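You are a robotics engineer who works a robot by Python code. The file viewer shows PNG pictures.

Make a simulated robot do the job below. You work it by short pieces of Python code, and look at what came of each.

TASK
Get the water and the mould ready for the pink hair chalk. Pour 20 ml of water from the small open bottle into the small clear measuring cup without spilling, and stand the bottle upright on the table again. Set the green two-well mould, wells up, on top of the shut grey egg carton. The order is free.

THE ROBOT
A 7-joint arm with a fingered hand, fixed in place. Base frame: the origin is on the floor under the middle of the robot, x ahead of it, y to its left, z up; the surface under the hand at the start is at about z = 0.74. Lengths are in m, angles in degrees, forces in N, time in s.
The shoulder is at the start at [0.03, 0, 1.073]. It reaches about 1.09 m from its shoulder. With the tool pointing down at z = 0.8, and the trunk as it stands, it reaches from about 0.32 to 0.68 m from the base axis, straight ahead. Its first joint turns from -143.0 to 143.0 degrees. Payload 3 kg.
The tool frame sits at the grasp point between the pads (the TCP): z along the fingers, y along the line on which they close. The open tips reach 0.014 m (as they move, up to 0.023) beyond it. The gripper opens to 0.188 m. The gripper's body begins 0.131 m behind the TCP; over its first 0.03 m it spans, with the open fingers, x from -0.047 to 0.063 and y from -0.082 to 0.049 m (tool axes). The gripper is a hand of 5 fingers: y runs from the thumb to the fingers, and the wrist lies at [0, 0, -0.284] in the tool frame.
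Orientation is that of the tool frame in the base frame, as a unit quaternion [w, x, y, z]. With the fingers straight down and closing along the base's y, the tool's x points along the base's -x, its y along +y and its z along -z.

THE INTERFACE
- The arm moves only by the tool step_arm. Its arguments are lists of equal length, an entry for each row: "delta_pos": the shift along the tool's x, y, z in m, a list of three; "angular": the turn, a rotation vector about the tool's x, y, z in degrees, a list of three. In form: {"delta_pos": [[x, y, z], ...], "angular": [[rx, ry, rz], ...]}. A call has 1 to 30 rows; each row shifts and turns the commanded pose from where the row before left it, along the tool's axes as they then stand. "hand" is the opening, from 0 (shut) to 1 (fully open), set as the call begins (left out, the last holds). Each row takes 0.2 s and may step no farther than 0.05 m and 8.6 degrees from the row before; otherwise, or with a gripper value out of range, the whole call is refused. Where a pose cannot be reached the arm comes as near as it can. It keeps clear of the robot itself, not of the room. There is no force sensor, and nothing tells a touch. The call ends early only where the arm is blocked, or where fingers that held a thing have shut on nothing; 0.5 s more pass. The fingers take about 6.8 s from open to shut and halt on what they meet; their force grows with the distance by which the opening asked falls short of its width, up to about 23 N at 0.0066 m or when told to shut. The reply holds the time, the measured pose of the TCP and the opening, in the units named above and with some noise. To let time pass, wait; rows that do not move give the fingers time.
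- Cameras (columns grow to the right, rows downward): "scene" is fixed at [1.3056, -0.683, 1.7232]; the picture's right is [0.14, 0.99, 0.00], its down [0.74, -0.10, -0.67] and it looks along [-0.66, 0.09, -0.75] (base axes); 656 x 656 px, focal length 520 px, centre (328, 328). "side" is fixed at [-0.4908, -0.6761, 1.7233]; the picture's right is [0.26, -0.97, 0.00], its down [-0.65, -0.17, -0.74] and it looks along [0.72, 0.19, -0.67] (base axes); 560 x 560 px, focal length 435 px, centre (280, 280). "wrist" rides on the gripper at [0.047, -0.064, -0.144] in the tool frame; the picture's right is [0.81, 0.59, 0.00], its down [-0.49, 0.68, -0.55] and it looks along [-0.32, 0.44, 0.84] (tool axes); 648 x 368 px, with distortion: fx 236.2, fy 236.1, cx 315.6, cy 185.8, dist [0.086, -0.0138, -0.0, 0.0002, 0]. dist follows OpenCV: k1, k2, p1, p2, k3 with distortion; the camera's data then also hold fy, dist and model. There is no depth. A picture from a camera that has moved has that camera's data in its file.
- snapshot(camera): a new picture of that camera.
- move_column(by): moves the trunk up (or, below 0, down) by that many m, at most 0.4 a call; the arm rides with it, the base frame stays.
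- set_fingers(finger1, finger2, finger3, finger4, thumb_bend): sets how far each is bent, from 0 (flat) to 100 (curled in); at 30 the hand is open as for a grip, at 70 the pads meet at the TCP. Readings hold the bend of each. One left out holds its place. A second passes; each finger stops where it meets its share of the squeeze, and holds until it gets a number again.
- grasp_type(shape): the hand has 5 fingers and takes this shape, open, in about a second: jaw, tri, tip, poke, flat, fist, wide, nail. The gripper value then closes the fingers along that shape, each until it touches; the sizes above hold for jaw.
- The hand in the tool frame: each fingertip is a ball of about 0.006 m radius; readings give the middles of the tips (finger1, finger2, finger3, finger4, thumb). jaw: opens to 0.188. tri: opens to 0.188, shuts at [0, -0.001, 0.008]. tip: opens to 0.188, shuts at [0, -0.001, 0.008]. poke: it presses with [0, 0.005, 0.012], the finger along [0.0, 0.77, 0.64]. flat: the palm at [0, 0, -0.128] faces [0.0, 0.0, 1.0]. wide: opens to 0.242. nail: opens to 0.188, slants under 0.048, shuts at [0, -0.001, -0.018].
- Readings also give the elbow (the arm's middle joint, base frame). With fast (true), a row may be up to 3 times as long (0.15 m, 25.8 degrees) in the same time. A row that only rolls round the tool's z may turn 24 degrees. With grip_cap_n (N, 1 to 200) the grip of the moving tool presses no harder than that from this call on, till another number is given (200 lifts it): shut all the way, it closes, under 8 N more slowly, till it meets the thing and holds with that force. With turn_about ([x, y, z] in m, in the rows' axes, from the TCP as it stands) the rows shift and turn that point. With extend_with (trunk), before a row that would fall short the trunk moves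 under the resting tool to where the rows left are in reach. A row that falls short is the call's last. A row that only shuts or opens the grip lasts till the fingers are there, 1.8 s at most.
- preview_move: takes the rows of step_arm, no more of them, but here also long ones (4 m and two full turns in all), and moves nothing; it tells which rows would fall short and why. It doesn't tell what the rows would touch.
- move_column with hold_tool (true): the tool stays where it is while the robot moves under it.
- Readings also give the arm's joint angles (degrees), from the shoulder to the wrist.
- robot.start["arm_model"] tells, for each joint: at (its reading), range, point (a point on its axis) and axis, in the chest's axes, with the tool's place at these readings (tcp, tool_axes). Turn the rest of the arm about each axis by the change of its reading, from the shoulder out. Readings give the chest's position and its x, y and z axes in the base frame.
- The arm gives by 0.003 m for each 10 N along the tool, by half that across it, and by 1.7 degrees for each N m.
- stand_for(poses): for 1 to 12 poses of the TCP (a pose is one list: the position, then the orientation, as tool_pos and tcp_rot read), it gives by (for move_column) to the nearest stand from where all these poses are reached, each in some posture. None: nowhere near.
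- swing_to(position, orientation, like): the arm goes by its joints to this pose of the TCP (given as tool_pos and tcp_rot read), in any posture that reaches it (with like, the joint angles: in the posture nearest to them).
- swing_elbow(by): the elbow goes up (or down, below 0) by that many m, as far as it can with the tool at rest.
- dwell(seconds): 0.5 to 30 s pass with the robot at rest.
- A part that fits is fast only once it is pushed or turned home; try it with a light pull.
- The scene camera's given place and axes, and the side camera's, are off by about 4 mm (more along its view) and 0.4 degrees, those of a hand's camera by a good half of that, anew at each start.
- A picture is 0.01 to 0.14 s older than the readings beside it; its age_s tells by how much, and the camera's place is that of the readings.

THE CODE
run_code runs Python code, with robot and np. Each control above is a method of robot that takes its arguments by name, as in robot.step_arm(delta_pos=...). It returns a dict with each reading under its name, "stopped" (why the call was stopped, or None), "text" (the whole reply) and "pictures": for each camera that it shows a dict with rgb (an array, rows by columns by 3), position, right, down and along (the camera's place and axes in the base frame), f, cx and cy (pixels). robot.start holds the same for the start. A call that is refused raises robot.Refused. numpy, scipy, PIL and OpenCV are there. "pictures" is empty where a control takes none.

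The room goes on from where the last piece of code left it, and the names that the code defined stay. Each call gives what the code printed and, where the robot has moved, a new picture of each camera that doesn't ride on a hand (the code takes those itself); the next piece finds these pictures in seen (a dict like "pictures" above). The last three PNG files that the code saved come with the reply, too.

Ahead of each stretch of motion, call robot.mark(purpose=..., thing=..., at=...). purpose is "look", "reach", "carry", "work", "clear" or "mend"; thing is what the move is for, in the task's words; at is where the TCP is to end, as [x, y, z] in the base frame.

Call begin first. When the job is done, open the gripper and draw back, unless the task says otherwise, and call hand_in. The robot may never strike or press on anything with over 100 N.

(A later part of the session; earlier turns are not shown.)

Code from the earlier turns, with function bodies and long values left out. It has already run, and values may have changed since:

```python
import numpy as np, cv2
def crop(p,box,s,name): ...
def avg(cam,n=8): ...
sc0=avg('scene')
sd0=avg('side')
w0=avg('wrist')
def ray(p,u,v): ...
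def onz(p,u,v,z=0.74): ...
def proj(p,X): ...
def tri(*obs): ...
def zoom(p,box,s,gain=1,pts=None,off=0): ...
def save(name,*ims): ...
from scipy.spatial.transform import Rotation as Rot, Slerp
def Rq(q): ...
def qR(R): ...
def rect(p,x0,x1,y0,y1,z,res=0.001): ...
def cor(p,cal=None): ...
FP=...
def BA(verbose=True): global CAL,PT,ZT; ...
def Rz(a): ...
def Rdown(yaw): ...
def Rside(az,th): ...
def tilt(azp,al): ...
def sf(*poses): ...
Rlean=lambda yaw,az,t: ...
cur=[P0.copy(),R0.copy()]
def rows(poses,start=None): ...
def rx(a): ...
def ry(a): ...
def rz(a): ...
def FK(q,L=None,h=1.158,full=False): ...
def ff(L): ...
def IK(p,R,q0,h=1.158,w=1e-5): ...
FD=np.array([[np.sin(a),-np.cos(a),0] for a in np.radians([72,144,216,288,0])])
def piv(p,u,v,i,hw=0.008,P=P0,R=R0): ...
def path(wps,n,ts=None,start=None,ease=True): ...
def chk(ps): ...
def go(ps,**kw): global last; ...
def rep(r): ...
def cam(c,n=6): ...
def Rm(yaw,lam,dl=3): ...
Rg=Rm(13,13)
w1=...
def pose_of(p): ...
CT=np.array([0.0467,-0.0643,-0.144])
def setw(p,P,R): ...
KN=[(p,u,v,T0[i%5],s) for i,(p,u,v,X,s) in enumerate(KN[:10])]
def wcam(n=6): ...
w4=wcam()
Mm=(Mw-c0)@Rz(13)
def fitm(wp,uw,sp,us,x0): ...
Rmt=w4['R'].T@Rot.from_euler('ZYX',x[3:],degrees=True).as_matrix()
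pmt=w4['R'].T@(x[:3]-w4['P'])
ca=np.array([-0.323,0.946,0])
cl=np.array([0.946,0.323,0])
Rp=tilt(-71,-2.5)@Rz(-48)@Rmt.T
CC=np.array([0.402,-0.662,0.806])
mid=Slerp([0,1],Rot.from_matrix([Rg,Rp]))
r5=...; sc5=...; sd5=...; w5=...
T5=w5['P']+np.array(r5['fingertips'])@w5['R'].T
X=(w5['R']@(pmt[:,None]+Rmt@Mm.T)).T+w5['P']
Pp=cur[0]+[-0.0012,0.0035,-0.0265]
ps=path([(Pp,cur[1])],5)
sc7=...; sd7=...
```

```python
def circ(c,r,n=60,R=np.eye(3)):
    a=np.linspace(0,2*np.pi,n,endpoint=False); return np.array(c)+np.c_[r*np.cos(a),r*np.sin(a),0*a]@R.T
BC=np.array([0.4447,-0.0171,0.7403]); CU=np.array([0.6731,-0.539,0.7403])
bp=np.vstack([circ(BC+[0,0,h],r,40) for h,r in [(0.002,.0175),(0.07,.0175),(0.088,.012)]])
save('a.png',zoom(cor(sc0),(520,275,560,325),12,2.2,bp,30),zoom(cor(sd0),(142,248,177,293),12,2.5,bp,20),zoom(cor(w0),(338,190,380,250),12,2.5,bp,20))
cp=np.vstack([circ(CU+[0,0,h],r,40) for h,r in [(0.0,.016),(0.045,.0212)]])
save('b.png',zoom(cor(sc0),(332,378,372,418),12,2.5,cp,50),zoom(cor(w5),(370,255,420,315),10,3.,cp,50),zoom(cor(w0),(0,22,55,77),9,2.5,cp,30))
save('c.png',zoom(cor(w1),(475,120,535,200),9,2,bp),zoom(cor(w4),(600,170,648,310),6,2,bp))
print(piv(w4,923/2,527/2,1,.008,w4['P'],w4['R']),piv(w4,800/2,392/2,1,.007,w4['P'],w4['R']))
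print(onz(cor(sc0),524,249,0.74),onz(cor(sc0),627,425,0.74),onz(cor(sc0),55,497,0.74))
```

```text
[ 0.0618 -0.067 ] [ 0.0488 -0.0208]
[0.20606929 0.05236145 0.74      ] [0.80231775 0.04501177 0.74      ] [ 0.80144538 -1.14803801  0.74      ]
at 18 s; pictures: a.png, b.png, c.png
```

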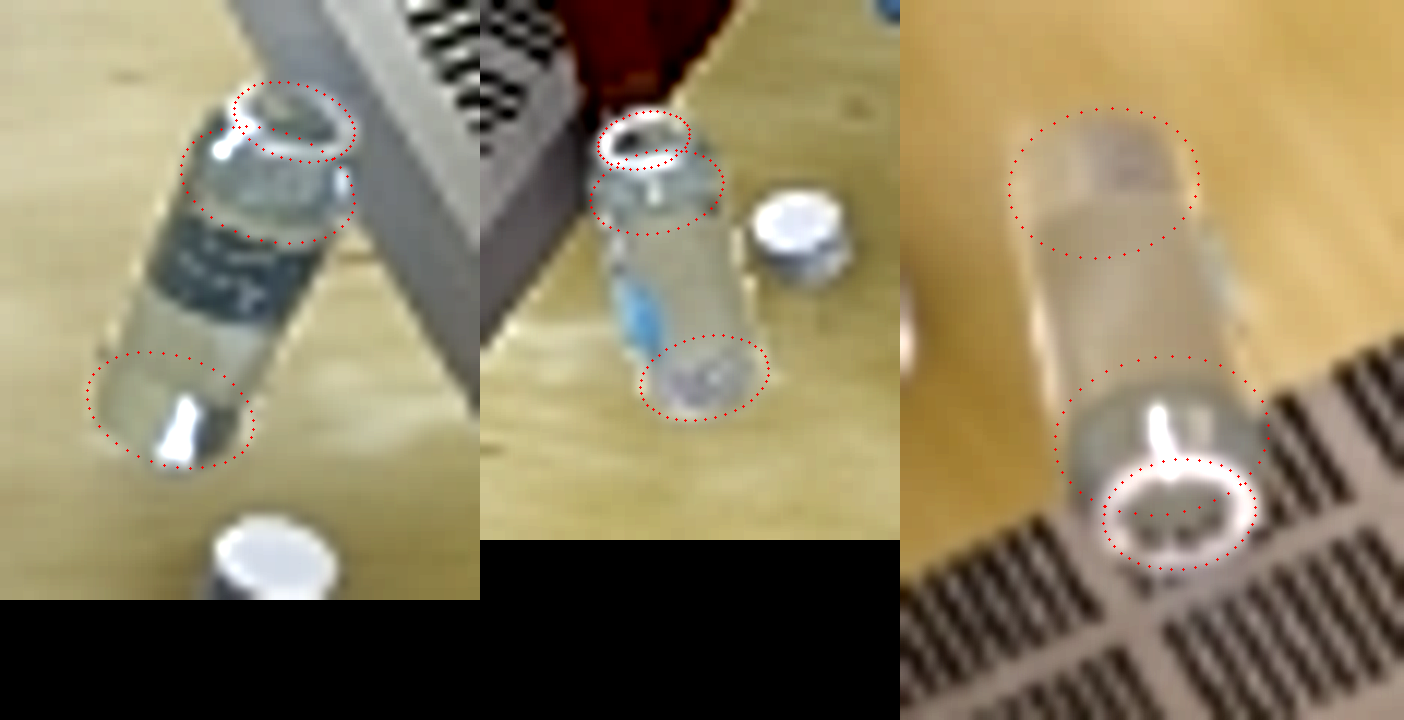

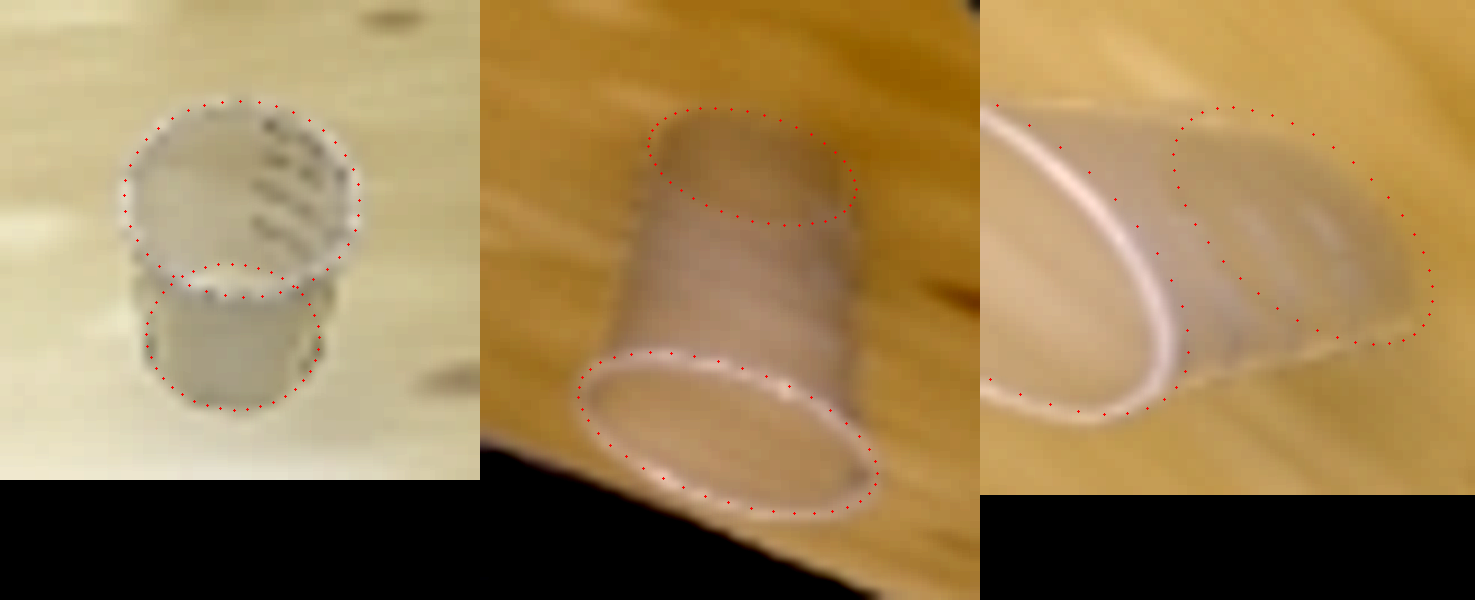

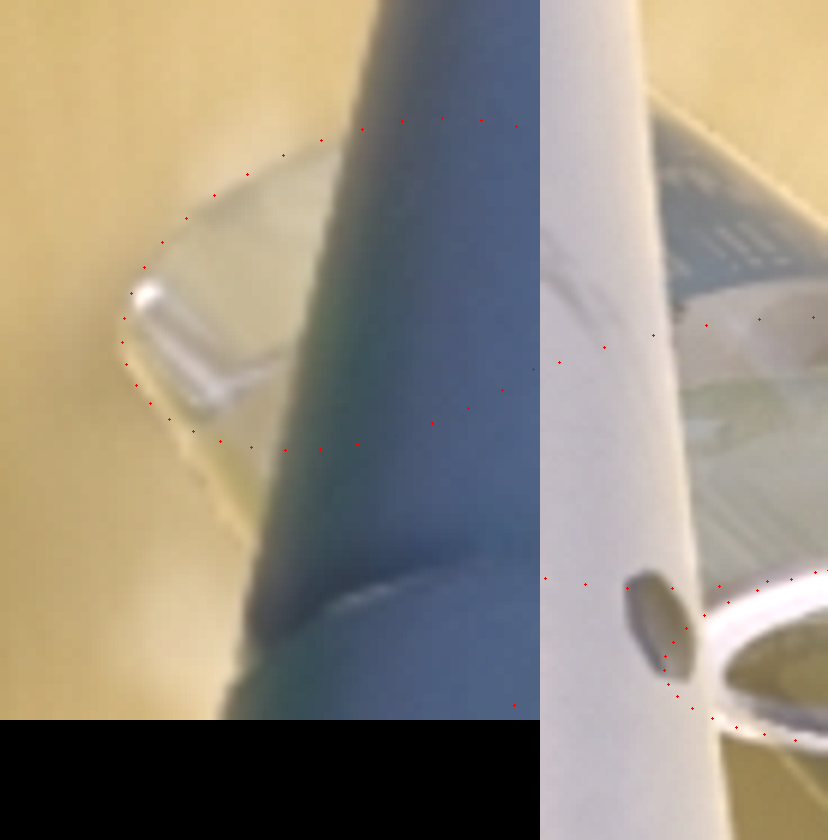

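```python
FG=np.array([[0.0255,0.0618,-0.067,0.0488,-0.0208,0.008],[0.043,0.0723,-0.0703,0.0635,-0.0225,0.008],[0.07,0.080,-0.074,0.082,-0.026,0.008],[0.1,0.081,-0.0755,0.096,-0.029,0.008],[0.1455,0.0868,-0.082,0.1208,-0.0454,-0.018]])
def finger(i,r):
    g=[np.interp(r,FG[:,0],FG[:,k]) for k in range(1,6)]
    J=np.array([[0.04,-0.135],g[0:2],g[2:4],[r,g[4]]]); out=[]
    for a,b,r0,r1 in zip(J,J[1:],(.009,.010,.009),(.011,.008,.006)):
        for t in np.linspace(0,1,10): c=a+(b-a)*t; out.append([*(FD[i]*c[0]+[0,0,c[1]]),r0+(r1-r0)*t])
    return np.array(out)
def hand(rs): return np.vstack([finger(i,r) for i,r in enumerate(rs)]+[[[0,0,-0.16,0.05],[0,0,-0.22,.04],[0,0,-0.284,.05],[*CT,0.02]]])
def grip(th,rb=0.0235):
    # contact offsets along the approach: upper pair +a, lower pair -a
    t=np.radians(th);a=0
    for _ in range(30):
        x=np.sqrt(rb**2-a*a); r1=x/0.951;r2=x/0.588; a=(r1*.309+r2*.809)*np.sin(t)/2
    return r1,r2,a,np.array([0,(r2*.809-r1*.309)/2,0.008])
def cupdist(X):
    d=X[:,:3]-CU; r=np.hypot(d[:,0],d[:,1]); a=np.array([0.016,0]);b=np.array([0.022,0.0455])
    q=np.c_[r,d[:,2]]; t=np.clip((q-a)@(b-a)/((b-a)@(b-a)),0,1); dist=np.linalg.norm(q-a-t[:,None]*(b-a),axis=1)
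    dist=np.where((q[:,1]<0.0455)&(r<0.016+q[:,1]*0.13),-dist,dist)
    return (dist-X[:,3]).min()
prof=[(0.002,.0175)]+[(h,.0175) for h in np.linspace(0.004,0.074,60)]+[(0.076,.0165),(0.078,.015),(0.08,.012),(0.084,.012),(0.088,.012)]
BOT=np.vstack([circ([0,0,h],r,72) for h,r in prof])
def pourpose(Rtb,ptb,azp,psi,al,back,up):
    # Rtb,ptb: tool in the bottle frame (approach along +x); psi: pour side; azp: world direction of the pour
    Rb=tilt(azp,al)@Rz(azp-psi); lip=Rz(psi)@[0.011,0,0.088]
    pb=CU+Rz(azp)@[-back,0,0.045+up]-Rb@lip
    return pb+Rb@ptb,Rb@Rtb,pb,Rb
for th,hc in ((20,0.043),(30,0.040)):
    r1,r2,a,c=grip(th); Rtb=Rside(0,th); ptb=np.array([0,0,hc])-Rtb@c
    H=hand([r1,r2,r2,r1,0.11]); Ho=hand([0.04,0.052,0.052,0.04,0.11])
    print('th',th,np.round([r1,r2,a],4),'tcp',ptb.round(4),'table clr',((Ho[:,:3]@Rtb.T+ptb)[:,2]-Ho[:,3]).min().round(4),'tips h',(H[[29,59],:3]@Rtb.T+ptb)[:,2].round(3))
    for psi in (-90,-70,-55,-45,45,55,70,90):
        out=[]
        Rt=pourpose(Rtb,ptb,0,psi,78,.008,.012)[1]; azp=-39-np.degrees(np.arctan2(Rt[1,2],Rt[0,2]))
        for al,up in ((20,.05),(48,.025),(62,.018),(78,.012)):
            P,R,pb,Rb=pourpose(Rtb,ptb,azp,psi,al,.008,up)
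            X=np.c_[H[:,:3]@R.T+P,H[:,3]]; q,e=IK(P,R,np.array([40,30,0,10,0,-5,-180*np.sign(psi)*0.8]))
            C=P+R@CT-CU-[0,0,.022]
            out.append(f"a{al}: f{cupdist(X)*1000:.0f} b{cupdist(np.c_[BOT@Rb.T+pb,np.zeros(len(BOT))])*1000:.0f} t{(X[:,2]-X[:,3]).min()*1000-740:.0f} e{e*1000:.0f}")
        print(psi,round(azp),out,'cam el',np.degrees(np.arcsin(C[2]/np.linalg.norm(C))).round(),'az',np.degrees(np.arctan2(C[1],C[0])).round(),q.round())
```

```text
th 20 [0.0237 0.0384 0.0066] tcp [-0.0035  0.      0.0569] table clr 0.003 tips h [0.061 0.025]
-90 -149 ['a20: f-6 b-3 t13 e0', 'a48: f-21 b2 t-3 e67', 'a62: f-15 b2 t-2 e100', 'a78: f-8 b2 t2 e134'] cam el 7.0 az 155.0 [ 61.  37. -16.   3.  79.  -5. 172.]
-70 -146 ['a20: f-0 b-3 t19 e18', 'a48: f-11 b2 t9 e0', 'a62: f-6 b2 t15 e28', 'a78: f-0 b2 t20 e6'] cam el 22.0 az 152.0 [ 14.  37.  14.   7. 164.   8. 108.]
-55 -145 ['a20: f5 b-3 t23 e51', 'a48: f-6 b2 t19 e14', 'a62: f-1 b2 t24 e0', 'a78: f4 b2 t30 e0'] cam el 33.0 az 151.0 [ 28.  34.   6.   6. 100.   0. 172.]
-45 -145 ['a20: f9 b-3 t27 e79', 'a48: f-4 b2 t22 e37', 'a62: f2 b2 t27 e17', 'a78: f6 b2 t36 e3'] cam el 41.0 az 150.0 [ 48.  37.  -8.  -1. 164. -10. 107.]
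45 67 ['a20: f9 b-3 t27 e85', 'a48: f-4 b2 t22 e42', 'a62: f2 b2 t27 e20', 'a78: f6 b2 t36 e2'] cam el 70.0 az 117.0 [  36.   37.    6.   -1. -164.  -10. -110.]
55 67 ['a20: f5 b-3 t23 e57', 'a48: f-6 b2 t19 e19', 'a62: f-1 b2 t24 e0', 'a78: f4 b2 t30 e0'] cam el 64.0 az 124.0 [  50.   34.   -4.    6. -101.   -1. -172.]
70 68 ['a20: f-0 b-3 t19 e23', 'a48: f-11 b2 t9 e1', 'a62: f-6 b2 t15 e25', 'a78: f-0 b2 t20 e12'] cam el 54.0 az 130.0 [  68.   37.  -15.    6. -164.    7. -110.]
90 71 ['a20: f-6 b-3 t13 e2', 'a48: f-21 b2 t-3 e65', 'a62: f-15 b2 t-2 e99', 'a78: f-8 b2 t2 e134'] cam el 40.0 az 135.0 [  23.   37.   15.    2.  -80.   -5. -172.]
th 30 [0.0227 0.0368 0.0092] tcp [-0.0012  0.      0.0538] table clr 0.0074 tips h [0.056 0.024]
-90 -158 ['a20: f-4 b-3 t18 e1', 'a48: f-23 b2 t1 e42', 'a62: f-18 b2 t4 e81', 'a78: f-11 b2 t3 e124'] cam el 9.0 az 156.0 [ 53.  37. -11.   2.  82.  -3. 172.]
-70 -157 ['a20: f3 b-3 t24 e36', 'a48: f-12 b2 t14 e6', 'a62: f-7 b2 t19 e11', 'a78: f-1 b2 t18 e9'] cam el 22.0 az 152.0 [ 19.  37.  11.   6. 164.   7. 111.]
-55 -158 ['a20: f8 b-3 t29 e76', 'a48: f-6 b2 t20 e31', 'a62: f-1 b2 t26 e10', 'a78: f4 b2 t26 e0'] cam el 32.0 az 149.0 [ 45.  36.  -6.   4. 128.  -2. 149.]
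-45 -160 ['a20: f12 b-3 t30 e108', 'a48: f-2 b2 t23 e57', 'a62: f3 b2 t29 e31', 'a78: f7 b2 t33 e9'] cam el 38.0 az 147.0 [ 46.  37.  -6.  -1. 164.  -9. 118.]
45 82 ['a20: f12 b-3 t30 e114', 'a48: f-2 b2 t23 e61', 'a62: f3 b2 t29 e34', 'a78: f7 b2 t33 e9'] cam el 67.0 az 110.0 [  37.   37.    4.   -1. -164.   -9. -120.]
55 80 ['a20: f8 b-3 t29 e81', 'a48: f-6 b2 t20 e35', 'a62: f-1 b2 t26 e13', 'a78: f4 b2 t26 e0'] cam el 63.0 az 118.0 [  37.   36.    5.    3. -126.   -3. -153.]
70 79 ['a20: f3 b-3 t24 e41', 'a48: f-12 b2 t14 e10', 'a62: f-7 b2 t19 e10', 'a78: f-1 b2 t18 e15'] cam el 55.0 az 127.0 [  63.   37.  -13.    6. -164.    6. -113.]
90 80 ['a20: f-4 b-3 t18 e6', 'a48: f-23 b2 t1 e41', 'a62: f-18 b2 t4 e80', 'a78: f-11 b2 t3 e123'] cam el 43.0 az 133.0 [  32.   37.    9.    2.  -85.   -4. -172.]
at 18 s; pictures: none, as the robot has not moved
```

```python
from scipy.optimize import brentq
def Rtri(az,th): return Rside(az,th)@Rz(-90)   # x up, thumb on the left
print(Rtri(0,40).round(2))
def pour2(Rbt,pbt,az,be,al,back,up):
    # Rbt,pbt: bottle in the tool frame
    Rf=lambda ph:Rtri(az,be)@Rz(-ph)
    ph=brentq(lambda ph:np.degrees(np.arccos((Rf(ph)@Rbt)[2,2]))-al,5,175); R=Rf(ph); u=(R@Rbt)[:,2]
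    hd=np.array([u[0],u[1],0]);hd/=np.linalg.norm(hd); dn=-(np.array([0,0,1.])-u*u[2]);dn/=np.linalg.norm(dn)
    pb=CU-back*hd+[0,0,0.045+up]-(0.088*u+0.011*dn)
    return pb-R@pbt,R,pb,R@Rbt,ph
for th,hc,r4 in ((30,0.049,.046),(35,0.044,.043),(40,0.040,.040),(45,0.037,.038)):
    Rtb=Rtri(0,th); ptb=np.array([0,0,hc])-Rtb@[0,0,0.008]; Rbt=Rtb.T; pbt=-Rbt@ptb
    H=hand([0.145,0.0265,0.0265,r4,0.0235]); Ho=hand([0.145,0.04,0.04,r4,0.04])
    print('th',th,'table clr',((Ho[:,:3]@Rtb.T+ptb)[:,2]-Ho[:,3]).min().round(4))
    for be in (30,38,45):
        out=[]
        for al,up in ((25,.05),(48,.025),(62,.018),(78,.012)):
            P,R,pb,Rb,ph=pour2(Rbt,pbt,-39,be,al,.008,up)
            X=np.c_[H[:,:3]@R.T+P,H[:,3]]; q,e=IK(P,R,np.array([40,30,0,10,0,-5,90-ph]))
            C=P+R@CT-CU-[0,0,.022]; B=BOT@Rb.T+pb
            out.append(f"a{al} ph{ph:.0f}: f{cupdist(X)*1000:.0f} t{(X[:,2]-X[:,3]).min()*1000-740:.0f} bt{B[:,2].min()*1000-740:.0f} e{e*1000:.0f}")
        print(be,out,'cam el',np.degrees(np.arcsin(C[2]/np.linalg.norm(C))).round(),'az',np.degrees(np.arctan2(C[1],C[0])).round(),q.round())
```

```text
[[ 0.64 -0.    0.77]
 [-0.   -1.    0.  ]
 [ 0.77 -0.   -0.64]]
th 30 table clr 0.0015
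30 ['a25 ph29: f3 t15 bt15 e0', 'a48 ph56: f-1 t14 bt8 e0', 'a62 ph73: f9 t20 bt17 e0', 'a78 ph93: f17 t21 bt33 e0'] cam el 21.0 az 141.0 [ 52.  35.  -5.   6. -11.  -4.   4.]
38 ['a25 ph29: f4 t23 bt15 e0', 'a48 ph58: f4 t19 bt8 e0', 'a62 ph76: f12 t26 bt17 e0', 'a78 ph98: f18 t19 bt33 e0'] cam el 28.0 az 143.0 [ 52.  36.  -5.   3.   6.   3. -19.]
45 ['a25 ph25: f6 t26 bt15 e0', 'a48 ph59: f7 t22 bt8 e0', 'a62 ph79: f14 t32 bt17 e0', 'a78 ph104: f20 t18 bt33 e6'] cam el 35.0 az 146.0 [ 44.  37.   0.  -1.   8.  10. -24.]
th 35 table clr 0.003
30 ['a25 ph29: f-1 t12 bt15 e0', 'a48 ph57: f-0 t13 bt8 e0', 'a62 ph75: f10 t17 bt17 e0', 'a78 ph96: f20 t14 bt33 e0'] cam el 21.0 az 143.0 [ 54.  36.  -6.   4. -12.  -2.  -0.]
38 ['a25 ph31: f1 t21 bt15 e0', 'a48 ph61: f5 t18 bt8 e0', 'a62 ph80: f14 t23 bt17 e0', 'a78 ph103: f22 t10 bt33 e0'] cam el 28.0 az 146.0 [ 49.  37.  -3.   1.  10.   5. -27.]
45 ['a25 ph30: f-0 t24 bt15 e0', 'a48 ph63: f9 t22 bt8 e0', 'a62 ph84: f17 t29 bt17 e5', 'a78 ph110: f24 t8 bt33 e13'] cam el 35.0 az 150.0 [ 44.  37.   0.  -1.   8.   9. -30.]
th 40 table clr 0.0049
30 ['a25 ph28: f-3 t11 bt15 e0', 'a48 ph58: f-2 t12 bt8 e0', 'a62 ph77: f11 t15 bt17 e0', 'a78 ph100: f22 t6 bt33 e0'] cam el 21.0 az 145.0 [ 46.  37.  -1.   3. -50.  -2.  37.]
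38 ['a25 ph32: f-2 t19 bt15 e0', 'a48 ph63: f5 t18 bt8 e0', 'a62 ph83: f16 t21 bt17 e1', 'a78 ph108: f25 t1 bt33 e6'] cam el 28.0 az 149.0 [ 44.  37.   0.   1.  17.   5. -38.]
45 ['a25 ph33: f-4 t23 bt15 e0', 'a48 ph67: f10 t22 bt8 e3', 'a62 ph88: f19 t27 bt17 e12', 'a78 ph117: f27 t-2 bt33 e20'] cam el 35.0 az 154.0 [ 44.  37.   0.  -1.   7.   9. -37.]
th 45 table clr 0.0054
30 ['a25 ph25: f-9 t9 bt15 e0', 'a48 ph59: f-5 t12 bt8 e3', 'a62 ph79: f10 t13 bt17 e5', 'a78 ph104: f24 t-2 bt33 e6'] cam el 21.0 az 147.0 [ 44.  37.   0.   3. -55.  -2.  39.]
38 ['a25 ph32: f-17 t18 bt15 e0', 'a48 ph65: f3 t18 bt8 e2', 'a62 ph86: f16 t19 bt17 e7', 'a78 ph114: f27 t-9 bt33 e12'] cam el 28.0 az 152.0 [ 44.  37.   0.   1.  16.   5. -42.]
45 ['a25 ph36: f-11 t22 bt15 e0', 'a48 ph70: f9 t22 bt8 e10', 'a62 ph94: f21 t24 bt17 e18', 'a78 ph126: f30 t-13 bt33 e27'] cam el 36.0 az 158.0 [ 43.  37.   0.  -1.   7.   9. -45.]
at 18 s; pictures: none, as the robot has not moved
```

```python
th,hc,r4=35,0.046,0.044
Rtb=Rtri(0,th); ptb=np.array([0,0,hc])-Rtb@[0,0,0.008]; Rbt=Rtb.T; pbt=-Rbt@ptb
for h in (1.158,1.08,1.02):
    print('h',h)
    for az in (50,65,80):
        q=np.array([30,20,0,30,70,20,20.])
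        for back in (0.09,0):
            R=Rtri(az,th);P=BC+Rz(az)@ptb-back*R[:,2]; q,e=IK(P,R,q,h); print(' grasp',az,back,q.round(),round(e,4))
    for be in (36,40,44):
        q=np.array([40,30,0,10,0,5,40.])
        for al,up in ((35,.04),(55,.022),(78,.012)):
            P,R,pb,Rb,ph=pour2(Rbt,pbt,-39,be,al,.008,up); q,e=IK(P,R,q,h); print(' pour',be,al,q.round(),round(e,4))
tp=np.vstack([circ([0,0,z],0.15,80) for z in (0.8,1.0)])
save('a.png',zoom(cor(sc7),(400,60,600,280),3,1.5,tp),zoom(cor(sd7),(0,240,200,460),3,1.5,tp))
```

```text
h 1.158
 grasp 50 0.09 [ 50.  23.  17.  29.  48.  14. -87.] 0.0
 grasp 50 0 [ 32.  26.  21.  28.  62.  14. -98.] 0.0
 grasp 65 0.09 [ 50.  24.   5.  24.  48.  20. -75.] 0.0
 grasp 65 0 [ 39.  27.   6.  24.  61.  18. -83.] 0.0
 grasp 80 0.09 [ 50.  27.  -1.  17.  43.  26. -64.] 0.0
 grasp 80 0 [ 43.  28.  -2.  19.  51.  22. -70.] 0.0
 pour 36 35 [55. 34. -7.  7. -1. -1. 44.] 0.0
 pour 36 55 [ 58.  36.  -8.   4. -13.   1.  29.] 0.0
 pour 36 78 [ 56.  37.  -8.   2.  -5.   3. -12.] 0.0
 pour 40 35 [54. 34. -6.  6.  5.  1. 38.] 0.0
 pour 40 55 [56. 36. -7.  3. -3.  4. 16.] 0.0
 pour 40 78 [ 44.  37.   0.   0.  13.   6. -30.] 0.0012
 pour 44 35 [50. 33. -4.  5.  8.  4. 34.] 0.0
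 pour 44 55 [50. 36. -4.  0.  3.  8.  9.] 0.0
 pour 44 78 [ 44.  37.   0.  -1.   8.   9. -30.] 0.0093
h 1.08
 grasp 50 0.09 [ 54.  18.  15.  31.  42.  13. -76.] 0.0
 grasp 50 0 [ 38.  21.  22.  31.  53.  11. -88.] 0.0
 grasp 65 0.09 [ 49.  20.   6.  25.  43.  21. -68.] 0.0
 grasp 65 0 [ 39.  22.   8.  26.  54.  18. -77.] 0.0
 grasp 80 0.09 [ 48.  22.  -0.  19.  41.  27. -61.] 0.0
 grasp 80 0 [ 41.  24.  -0.  21.  49.  23. -68.] 0.0
 pour 36 35 [ 58.  29. -10.  10.   0.  -1.  47.] 0.0
 pour 36 55 [ 59.  30. -10.   9. -13.   0.  34.] 0.0
 pour 36 78 [ 63.  32. -13.   6. -19.   3.   6.] 0.0
 pour 40 35 [57. 29. -9. 10.  8.  2. 38.] 0.0
 pour 40 55 [ 59.  31. -10.   7.  -2.   3.  20.] 0.0
 pour 40 78 [ 60.  32. -11.   4.  -7.   6. -10.] 0.0
 pour 44 35 [50. 29. -4.  9. 11.  4. 34.] 0.0
 pour 44 55 [54. 31. -6.  5.  4.  7. 12.] 0.0
 pour 44 78 [ 53.  33.  -6.   1.   0.  10. -22.] 0.0
h 1.02
 grasp 50 0.09 [ 56.  14.  12.  32.  42.  15. -68.] 0.0
 grasp 50 0 [ 42.  17.  19.  33.  52.  11. -80.] 0.0
 grasp 65 0.09 [ 50.  16.   6.  26.  40.  22. -62.] 0.0
 grasp 65 0 [ 40.  18.   8.  28.  49.  18. -70.] 0.0
 grasp 80 0.09 [ 48.  20.   1.  19.  40.  29. -57.] 0.0
 grasp 80 0 [ 40.  20.   1.  22.  47.  24. -64.] 0.0
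 pour 36 35 [ 10.  29.  24.   7.  48.   6. -14.] 0.0
 pour 36 55 [ 11.  30.  24.   5.  45.   7. -33.] 0.0
 pour 36 78 [ 12.  32.  22.   3.  39.   9. -55.] 0.0
 pour 40 35 [57. 26. -9. 11. 15.  3. 34.] 0.0
 pour 40 55 [ 60.  28. -11.   8.   6.   4.  16.] 0.0
 pour 40 78 [ 61.  29. -12.   6.  -1.   7. -12.] 0.0
 pour 44 35 [47. 26. -2. 10. 13.  6. 31.] 0.0
 pour 44 55 [52. 28. -5.  7.  8.  7.  9.] 0.0
 pour 44 78 [ 53.  30.  -6.   3.   2.  10. -22.] 0.0
at 18 s; pictures: a.png
```

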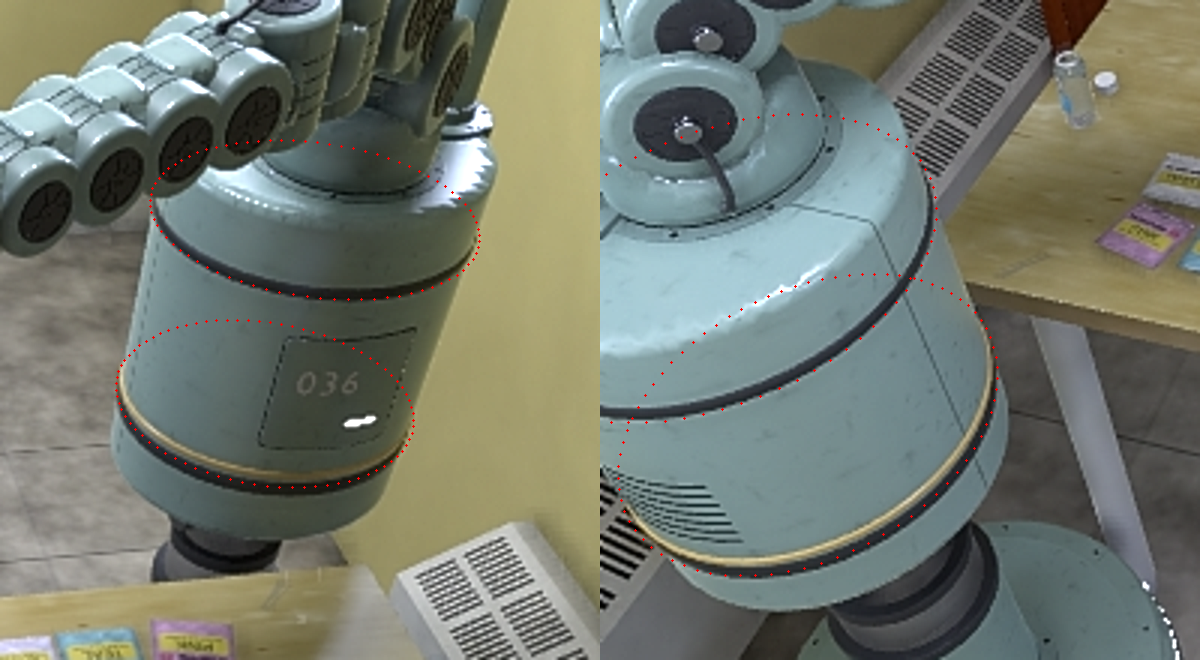

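```python
FG=np.array([[0.0255,0.0618,-0.067,0.0488,-0.0208,0.008],[0.043,0.0723,-0.0703,0.0635,-0.0225,0.008],[0.07,0.080,-0.074,0.082,-0.026,0.008],[0.1,0.081,-0.0755,0.096,-0.029,0.008],[0.122,0.084,-0.0785,0.109,-0.036,-0.001],[0.1455,0.0868,-0.082,0.1208,-0.0454,-0.018]])
for rr in (0.085,0.1,0.122,0.145):
    out=[]
    for al,up in ((35,.04),(48,.026),(62,.018),(78,.012),(85,.012),(92,.012)):
        P,R,pb,Rb,ph=pour2(Rbt,pbt,-39,42,al,.008,up);H=finger(0,rr);X=np.c_[H[:,:3]@R.T+P,H[:,3]]
        out.append(f"a{al}: f{cupdist(X)*1000:.0f} t{(X[:,2]-X[:,3]).min()*1000-740:.0f}")
    print(rr,out)
tg=cur[0]+[-0.005,0.01,0.075]
robot.mark(purpose='clear',thing='green two-well mould',at=tg.round(4).tolist())
ps=path([(cur[0]+[0,0,0.03],cur[1]),(tg,cur[1])],5)
if chk(ps): go(ps)
```

```text
0.085 ['a35: f41 t81', 'a48: f21 t56', 'a62: f10 t36', 'a78: f4 t17', 'a85: f-2 t12', 'a92: f-9 t8']
0.1 ['a35: f52 t86', 'a48: f34 t58', 'a62: f22 t35', 'a78: f16 t11', 'a85: f11 t4', 'a92: f4 t-2']
0.122 ['a35: f73 t99', 'a48: f53 t67', 'a62: f40 t38', 'a78: f34 t8', 'a85: f32 t-2', 'a92: f26 t-10']
0.145 ['a35: f90 t118', 'a48: f69 t81', 'a62: f55 t46', 'a78: f47 t9', 'a85: f46 t-3', 'a92: f46 t-14']
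max step 0.0202 0.0
every row is in reach
fingertips at the last pose, as now bent (base frame): [[0.272, -0.576, 0.873], [0.409, -0.608, 0.885], [0.443, -0.642, 0.904], [0.448, -0.762, 0.971], [0.364, -0.679, 0.901]]
t 19.2 stopped None pos [0.3972, -0.6456, 0.9029] err mm [-0.3  1.2 -0.7] rot err [-0.15  0.16 -0.2 ]
open 0.08 bend [0.0, 53.0, 53.0, 0.0, 53.0] tips [[0.1384, -0.0455, -0.0176], [0.0269, 0.0359, 0.0079], [-0.0272, 0.0365, 0.0081], [-0.136, -0.044, -0.0166], [-0.0001, -0.0461, 0.0068]] q [41.2, 27.4, 13.4, 4.2, -0.1, 19.4, -110.6] chest [-0.0003, -0.0005, 1.1535]
at 19 s; pictures: scene, side
```

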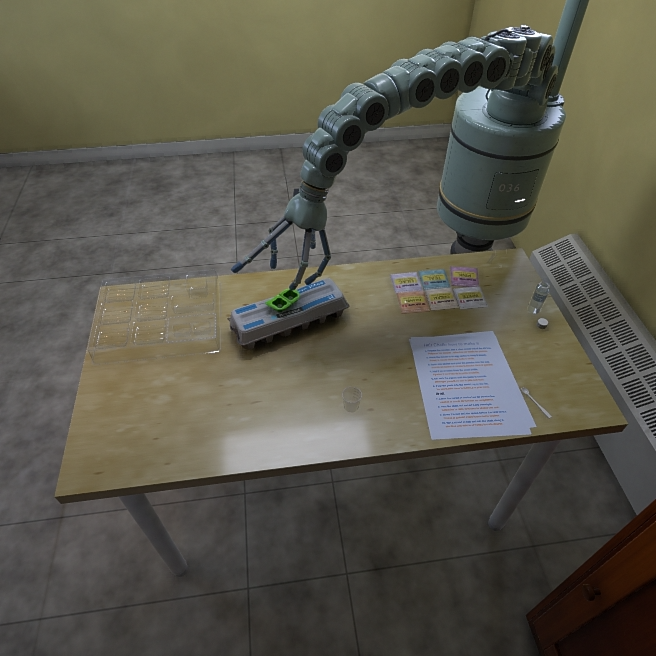

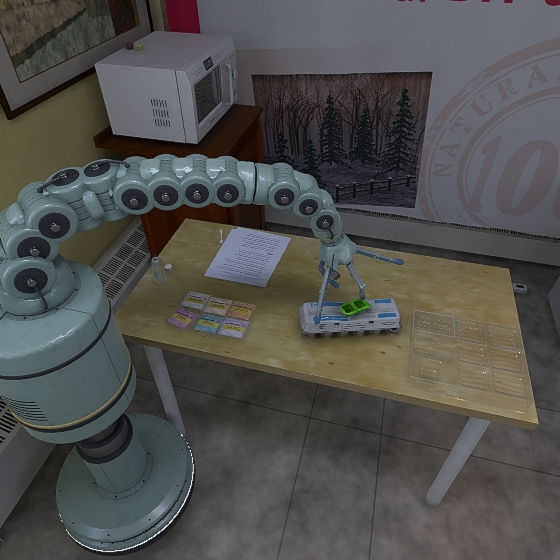

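```python
th,hc,r4=32,0.049,0.046; AZ=65
Rtb=Rtri(0,th); ptb=np.array([0,0,hc])-Rtb@[0,0,0.008]; Rbt=Rtb.T; pbt=-Rbt@ptb
Rb0=Rtri(AZ,th); Pb0=BC+Rz(AZ)@ptb
Ho=hand([0.145,0.04,0.04,r4,0.0366]);X=Ho[:,:3]@Rb0.T+Pb0
print('table',(X[:,2]-Ho[:,3]).min()-0.7403,'cap',(np.linalg.norm(X-PT['cap'],axis=1)-Ho[:,3]).min())
Ppre=Pb0+Rz(AZ)@[-0.05,0,0.025]
cur[0]=np.array(last['tool_pos']);cur[1]=Rq(last['tcp_rot'])
mid=Slerp([0,1],Rot.from_matrix([cur[1],Rb0]))
ps=path([([0.43,-0.40,0.96],mid(0.47).as_matrix()),(Ppre+[0,0,0.11],Rb0)],22)
if chk(ps):
    robot.mark(purpose='reach',thing='small open bottle',at=Pb0.round(4).tolist())
    r=robot.set_fingers(finger1=0,finger2=55.5,finger3=55.5,finger4=53,thumb_bend=57);rep(r)
    go(ps)
    w8=wcam();save('a.png',zoom(w8,(0,0,648,368),2,1.4))
```

```text
table 0.003495330149764664 cap 0.03477816040701518
max step 0.036 6.25
every row is in reach
fingertips at the last pose, as now bent (base frame): [[0.404, 0.002, 1.059], [0.462, -0.066, 0.951], [0.45, -0.091, 0.905], [0.344, -0.128, 0.825], [0.381, -0.044, 0.929]]
t 20.4 stopped None pos [0.397, -0.6455, 0.9025] err mm [-0.2  0.1 -0.4] rot err [0.25 0.04 0.17]
open 0.1275 bend [0.0, 55.0, 55.0, 9.0, 56.0] tips [[0.1398, -0.0454, -0.0196], [0.0251, 0.0335, 0.0074], [-0.0244, 0.0331, 0.008], [-0.124, -0.0407, -0.0066], [-0.0001, -0.039, 0.0087]] q [41.3, 27.5, 13.3, 4.1, 0.0, 19.5, -110.6] chest [-0.0003, -0.0005, 1.1535]
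t 25.2 stopped None pos [0.4199, -0.0707, 0.9317] err mm [-0.8 -2.1  3.2] rot err [ 0.25 -0.02 -0.01]
open 0.1275 bend [0.0, 55.0, 55.0, 21.0, 56.0] tips [[0.1398, -0.0454, -0.0196], [0.0251, 0.0335, 0.0074], [-0.0244, 0.0331, 0.008], [-0.1073, -0.0348, 0.0043], [-0.0001, -0.039, 0.0087]] q [30.7, 18.6, 27.7, 23.7, 11.6, 20.8, -53.5] chest [-0.0004, -0.0004, 1.1535]
at 25 s; pictures: scene, side, a.png
```

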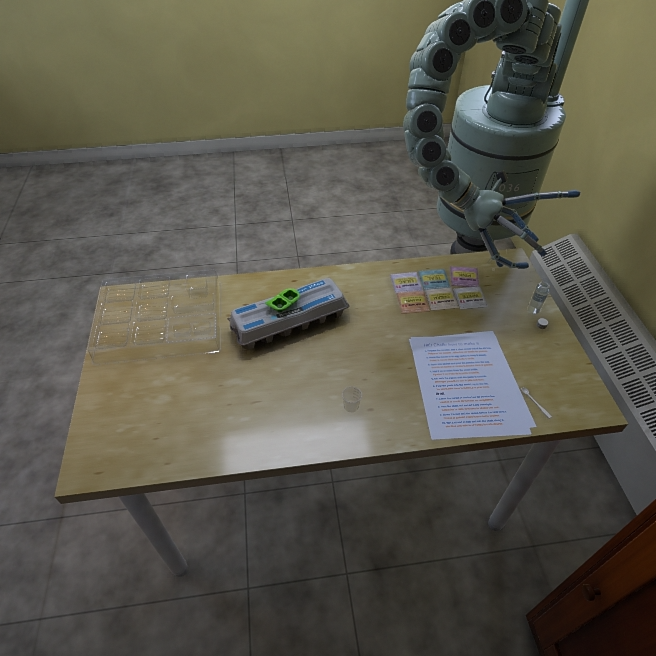

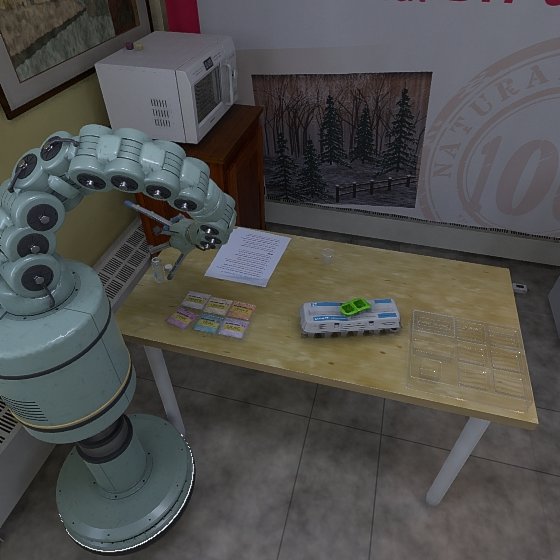

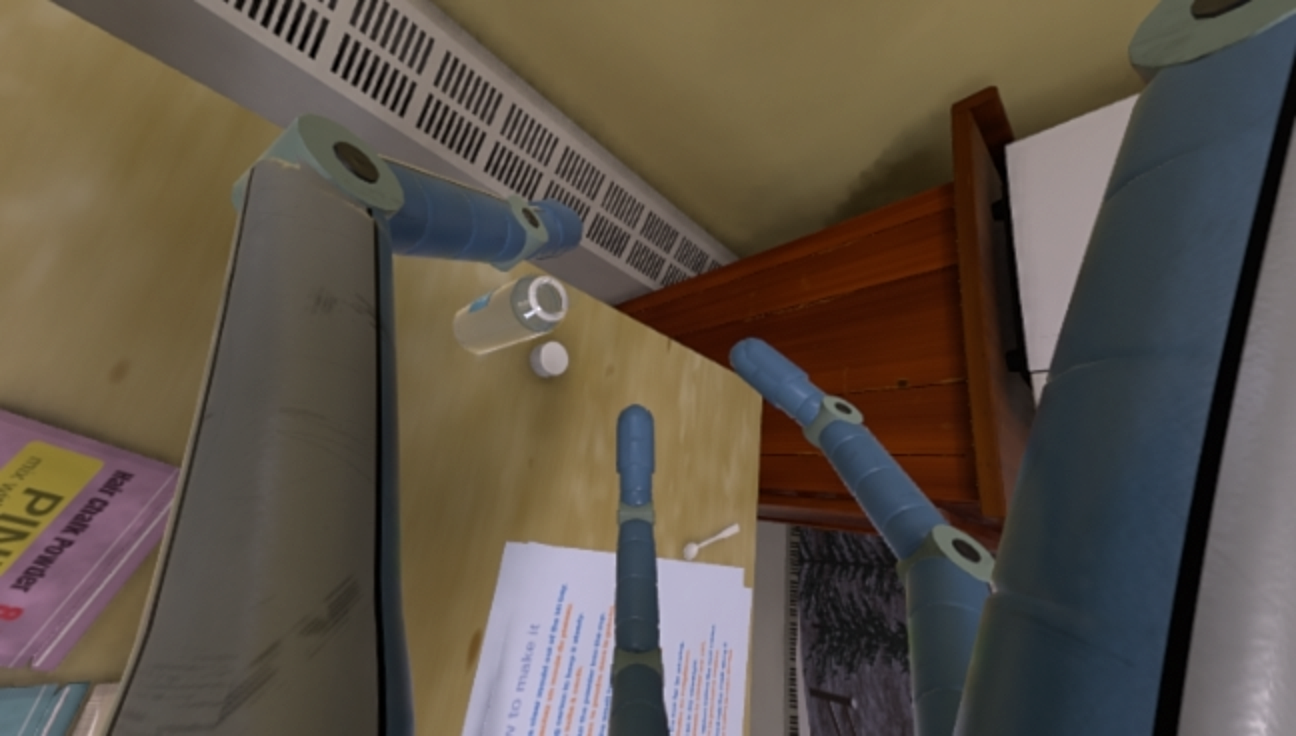

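```python
r=robot.set_fingers(finger4=53);print(r['text'])
```

```text
time: 26.1
tool_pos: [0.4199, -0.0709, 0.9315]
tcp_rot: [-0.263, 0.737, 0.47, 0.409]
opening: 0.1275
shape: fingers
bend: [0.0, 55.0, 55.0, 21.0, 56.0]
fingertips: [[0.1398, -0.0454, -0.0196], [0.0251, 0.0335, 0.0074], [-0.0244, 0.0331, 0.008], [-0.1073, -0.0348, 0.0043], [-0.0001, -0.039, 0.0087]]
joint angles: [30.7, 18.6, 27.6, 23.7, 11.6, 20.9, -53.5]
elbow: [0.2063, -0.3041, 1.2764]
trunk travel left (down, up): [-0.181, 0.309]
chest position: [-0.0003, -0.0005, 1.1535]
chest axes: [[1.0, 0.0, 0.0], [0.0, 1.0, 0.0], [0.0, 0.0, 1.0]]
at 26 s; pictures: scene, side
```

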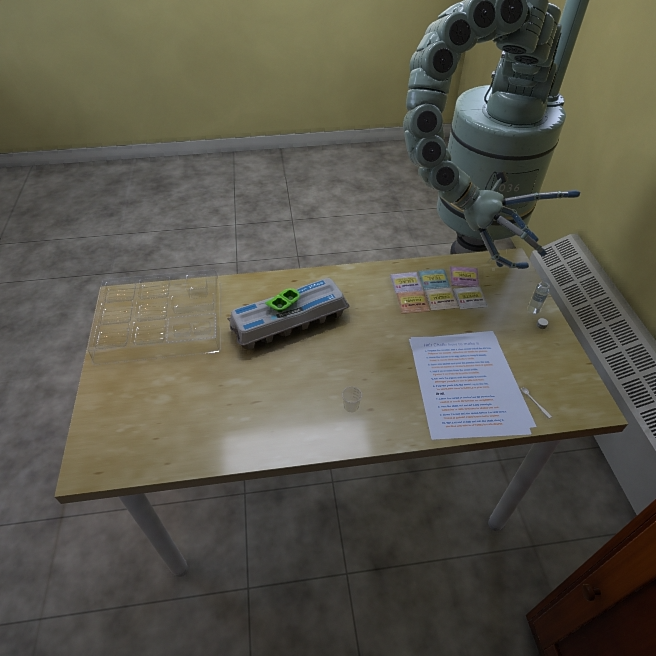

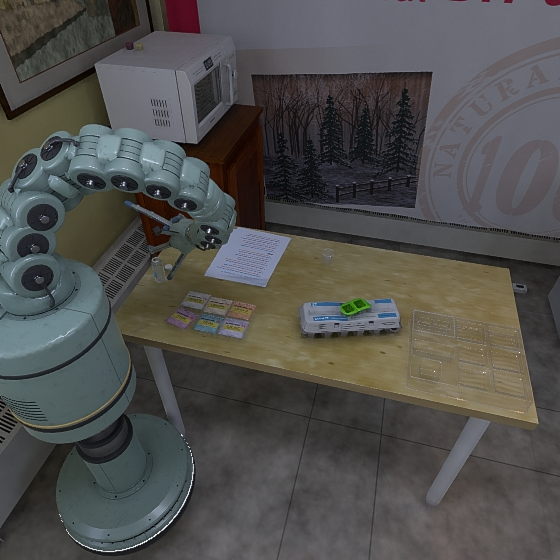

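```python
last=r
sc8=cam('scene');sd8=cam('side')
save('a.png',zoom(sc8,(450,170,590,330),5,1.8),zoom(sd8,(115,190,235,300),6,1.8))
bp=np.vstack([circ(BC+[0,0,h],r_,30) for h,r_ in [(0.002,.0175),(0.073,.016),(0.088,.012)]])
save('b.png',zoom(cor(w8),(215,125,300,200),12,2.2,bp,20))
```

```text
at 26 s; pictures: a.png, b.png
```

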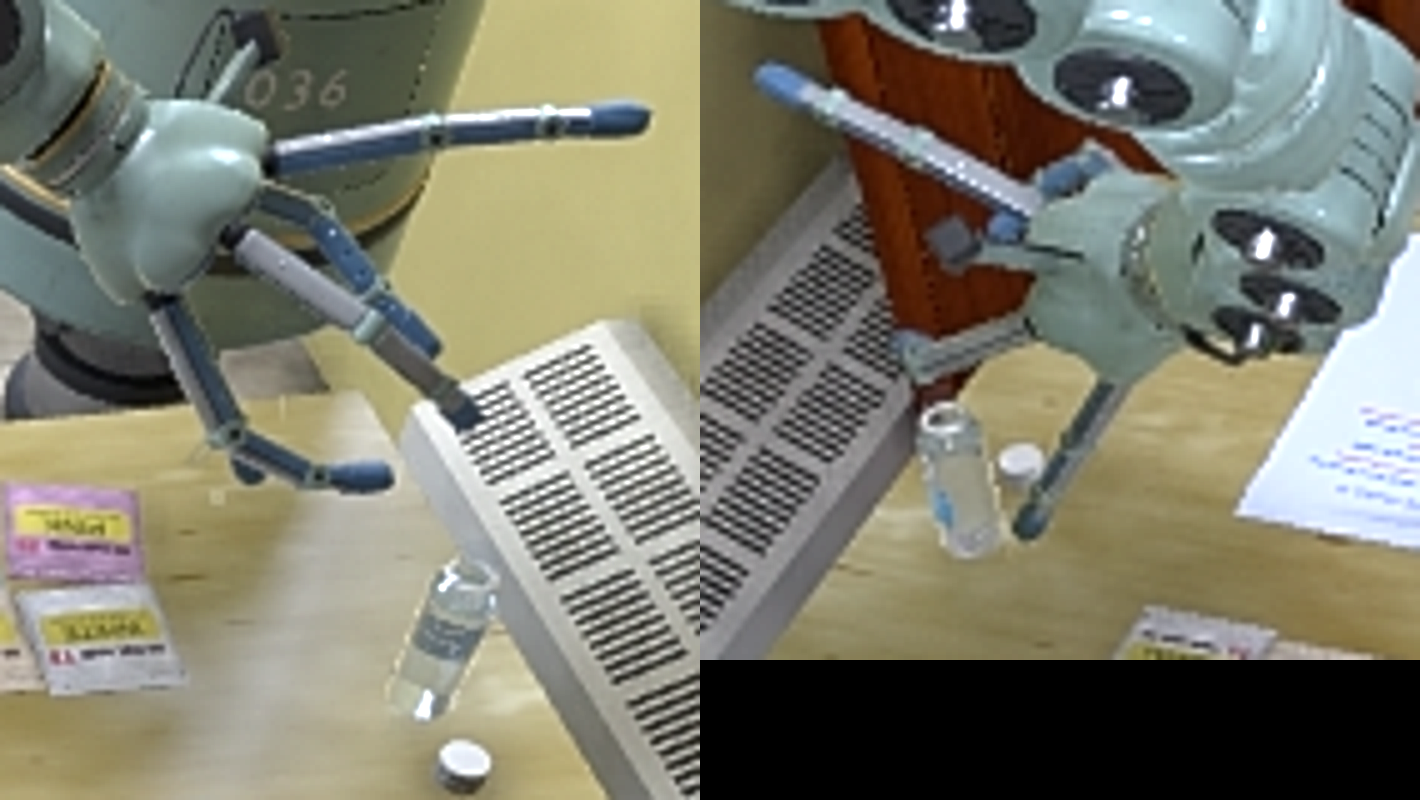

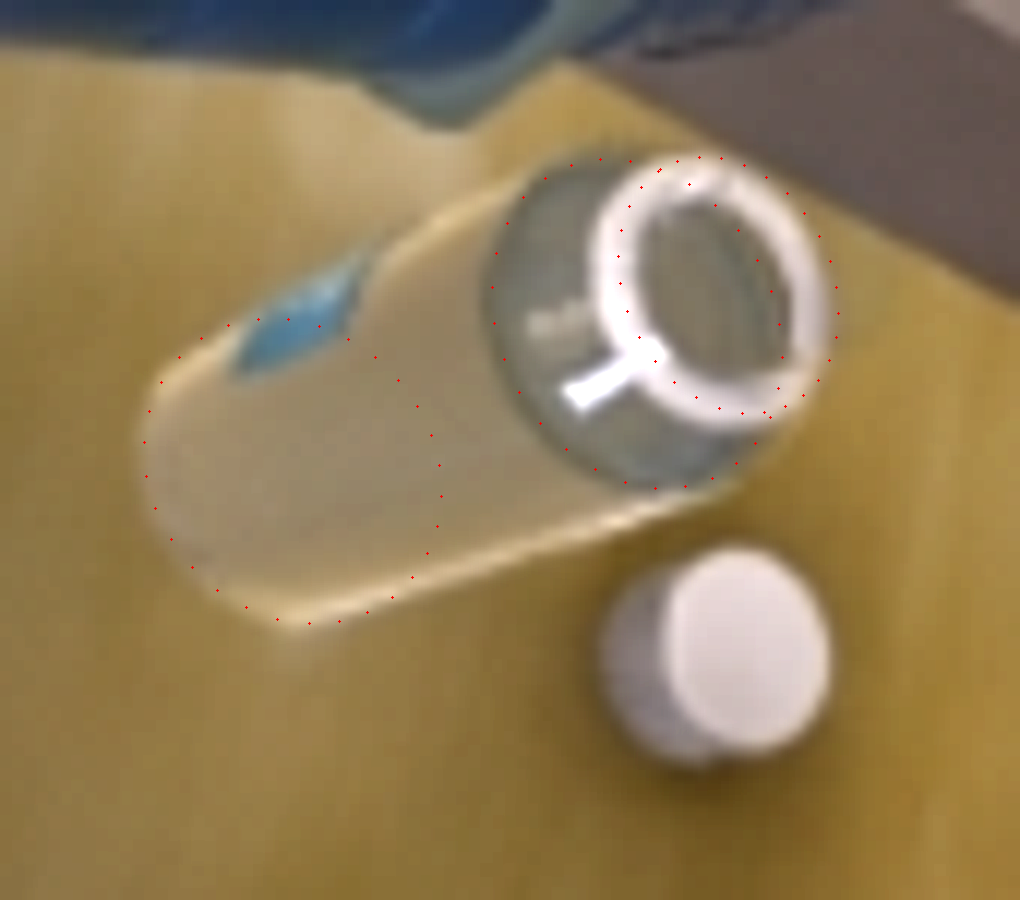

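```python
cur[0]=np.array(last['tool_pos']);cur[1]=Rq(last['tcp_rot'])
go(path([(Ppre+[0,0,0.09],Rb0)],4),grip_cap_n=200)
if last['bend'][3]<24:
    last=robot.set_fingers(finger4=53);rep(last)
```

```text
t 27.4 stopped None pos [0.4204, -0.0682, 0.9087] err mm [-0.3  0.4  0.2] rot err [ 0.02  0.09 -0.26]
open 0.1235 bend [0.0, 55.0, 55.0, 24.0, 56.0] tips [[0.1362, -0.044, -0.0176], [0.0251, 0.0335, 0.0074], [-0.0244, 0.0331, 0.008], [-0.1022, -0.0343, 0.0067], [-0.0001, -0.039, 0.0087]] q [28.7, 19.6, 28.8, 23.4, 12.1, 20.4, -55.9] chest [-0.0006, -0.0004, 1.1535]
at 27 s; pictures: scene, side
```

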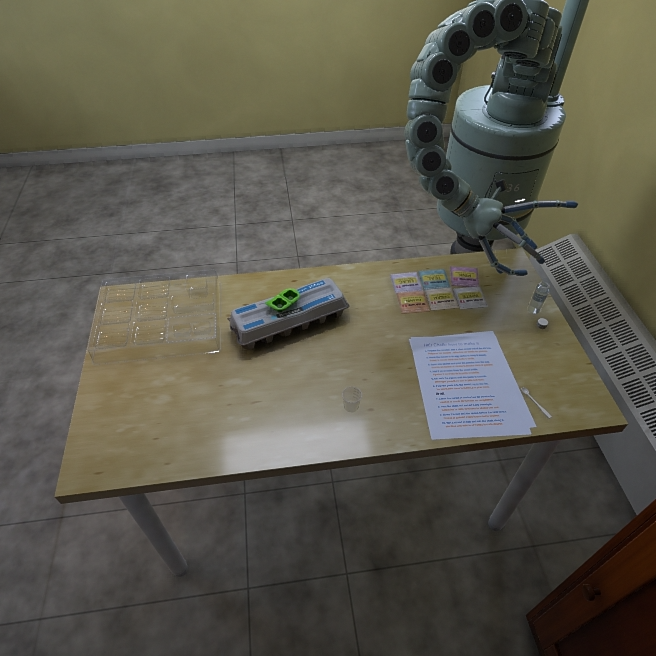

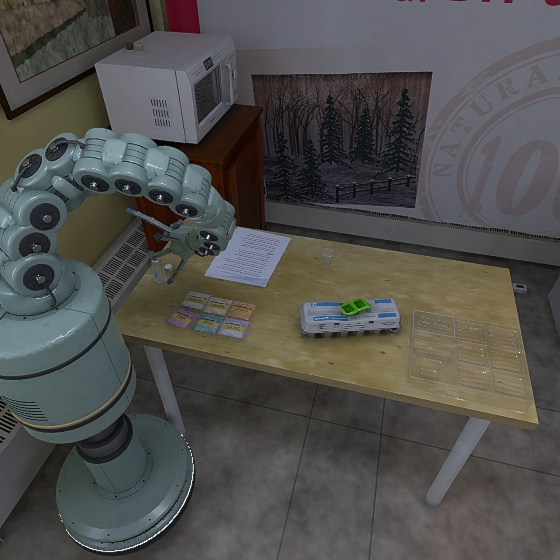

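```python
last=robot.set_fingers(finger4=53);rep(last)
```

```text
t 28.7 stopped None pos [0.4206, -0.0683, 0.9085] err mm [-0.1  0.3 -0. ] rot err [-0.09  0.14 -0.15]
open 0.1235 bend [0.0, 55.0, 55.0, 39.0, 56.0] tips [[0.1362, -0.044, -0.0176], [0.0251, 0.0335, 0.0074], [-0.0244, 0.0331, 0.008], [-0.0752, -0.0251, 0.0135], [-0.0001, -0.039, 0.0087]] q [28.7, 19.6, 28.8, 23.4, 12.1, 20.4, -55.9] chest [-0.0003, -0.0005, 1.1535]
at 29 s; pictures: scene, side
```

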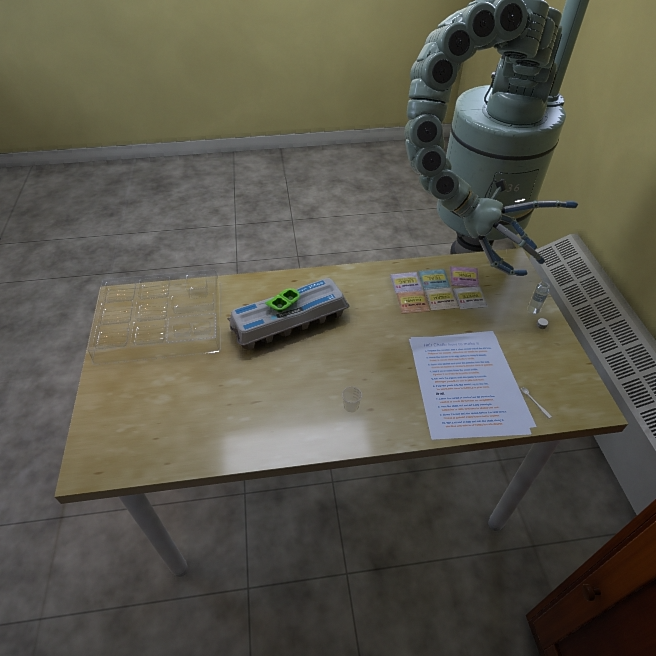

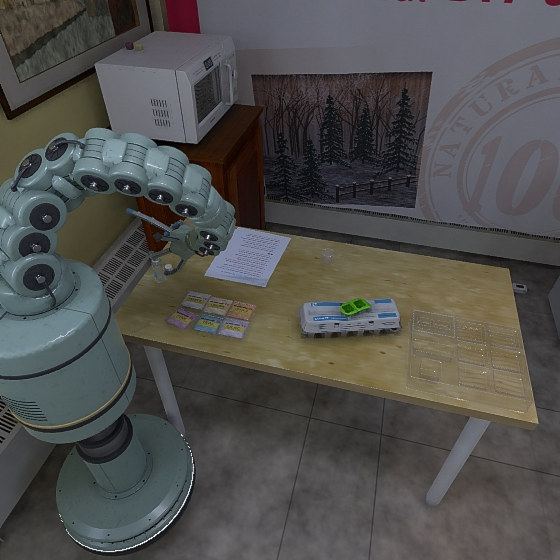

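```python
import time
time.sleep(1.5)
sd9=cam('side');sc9=cam('scene')
P=np.array(last['tool_pos']);R=Rq(last['tcp_rot'])
pts=P+np.array([FD[3]*r_+[0,0,0.01] for r_ in (0.079,0.06,0.046)])@R.T
save('a.png',zoom(cor(sc9),(460,210,560,310),6,1.8,pts),zoom(cor(sd9),(135,215,215,300),8,1.8,pts))
```

```text
at 29 s; pictures: a.png
```

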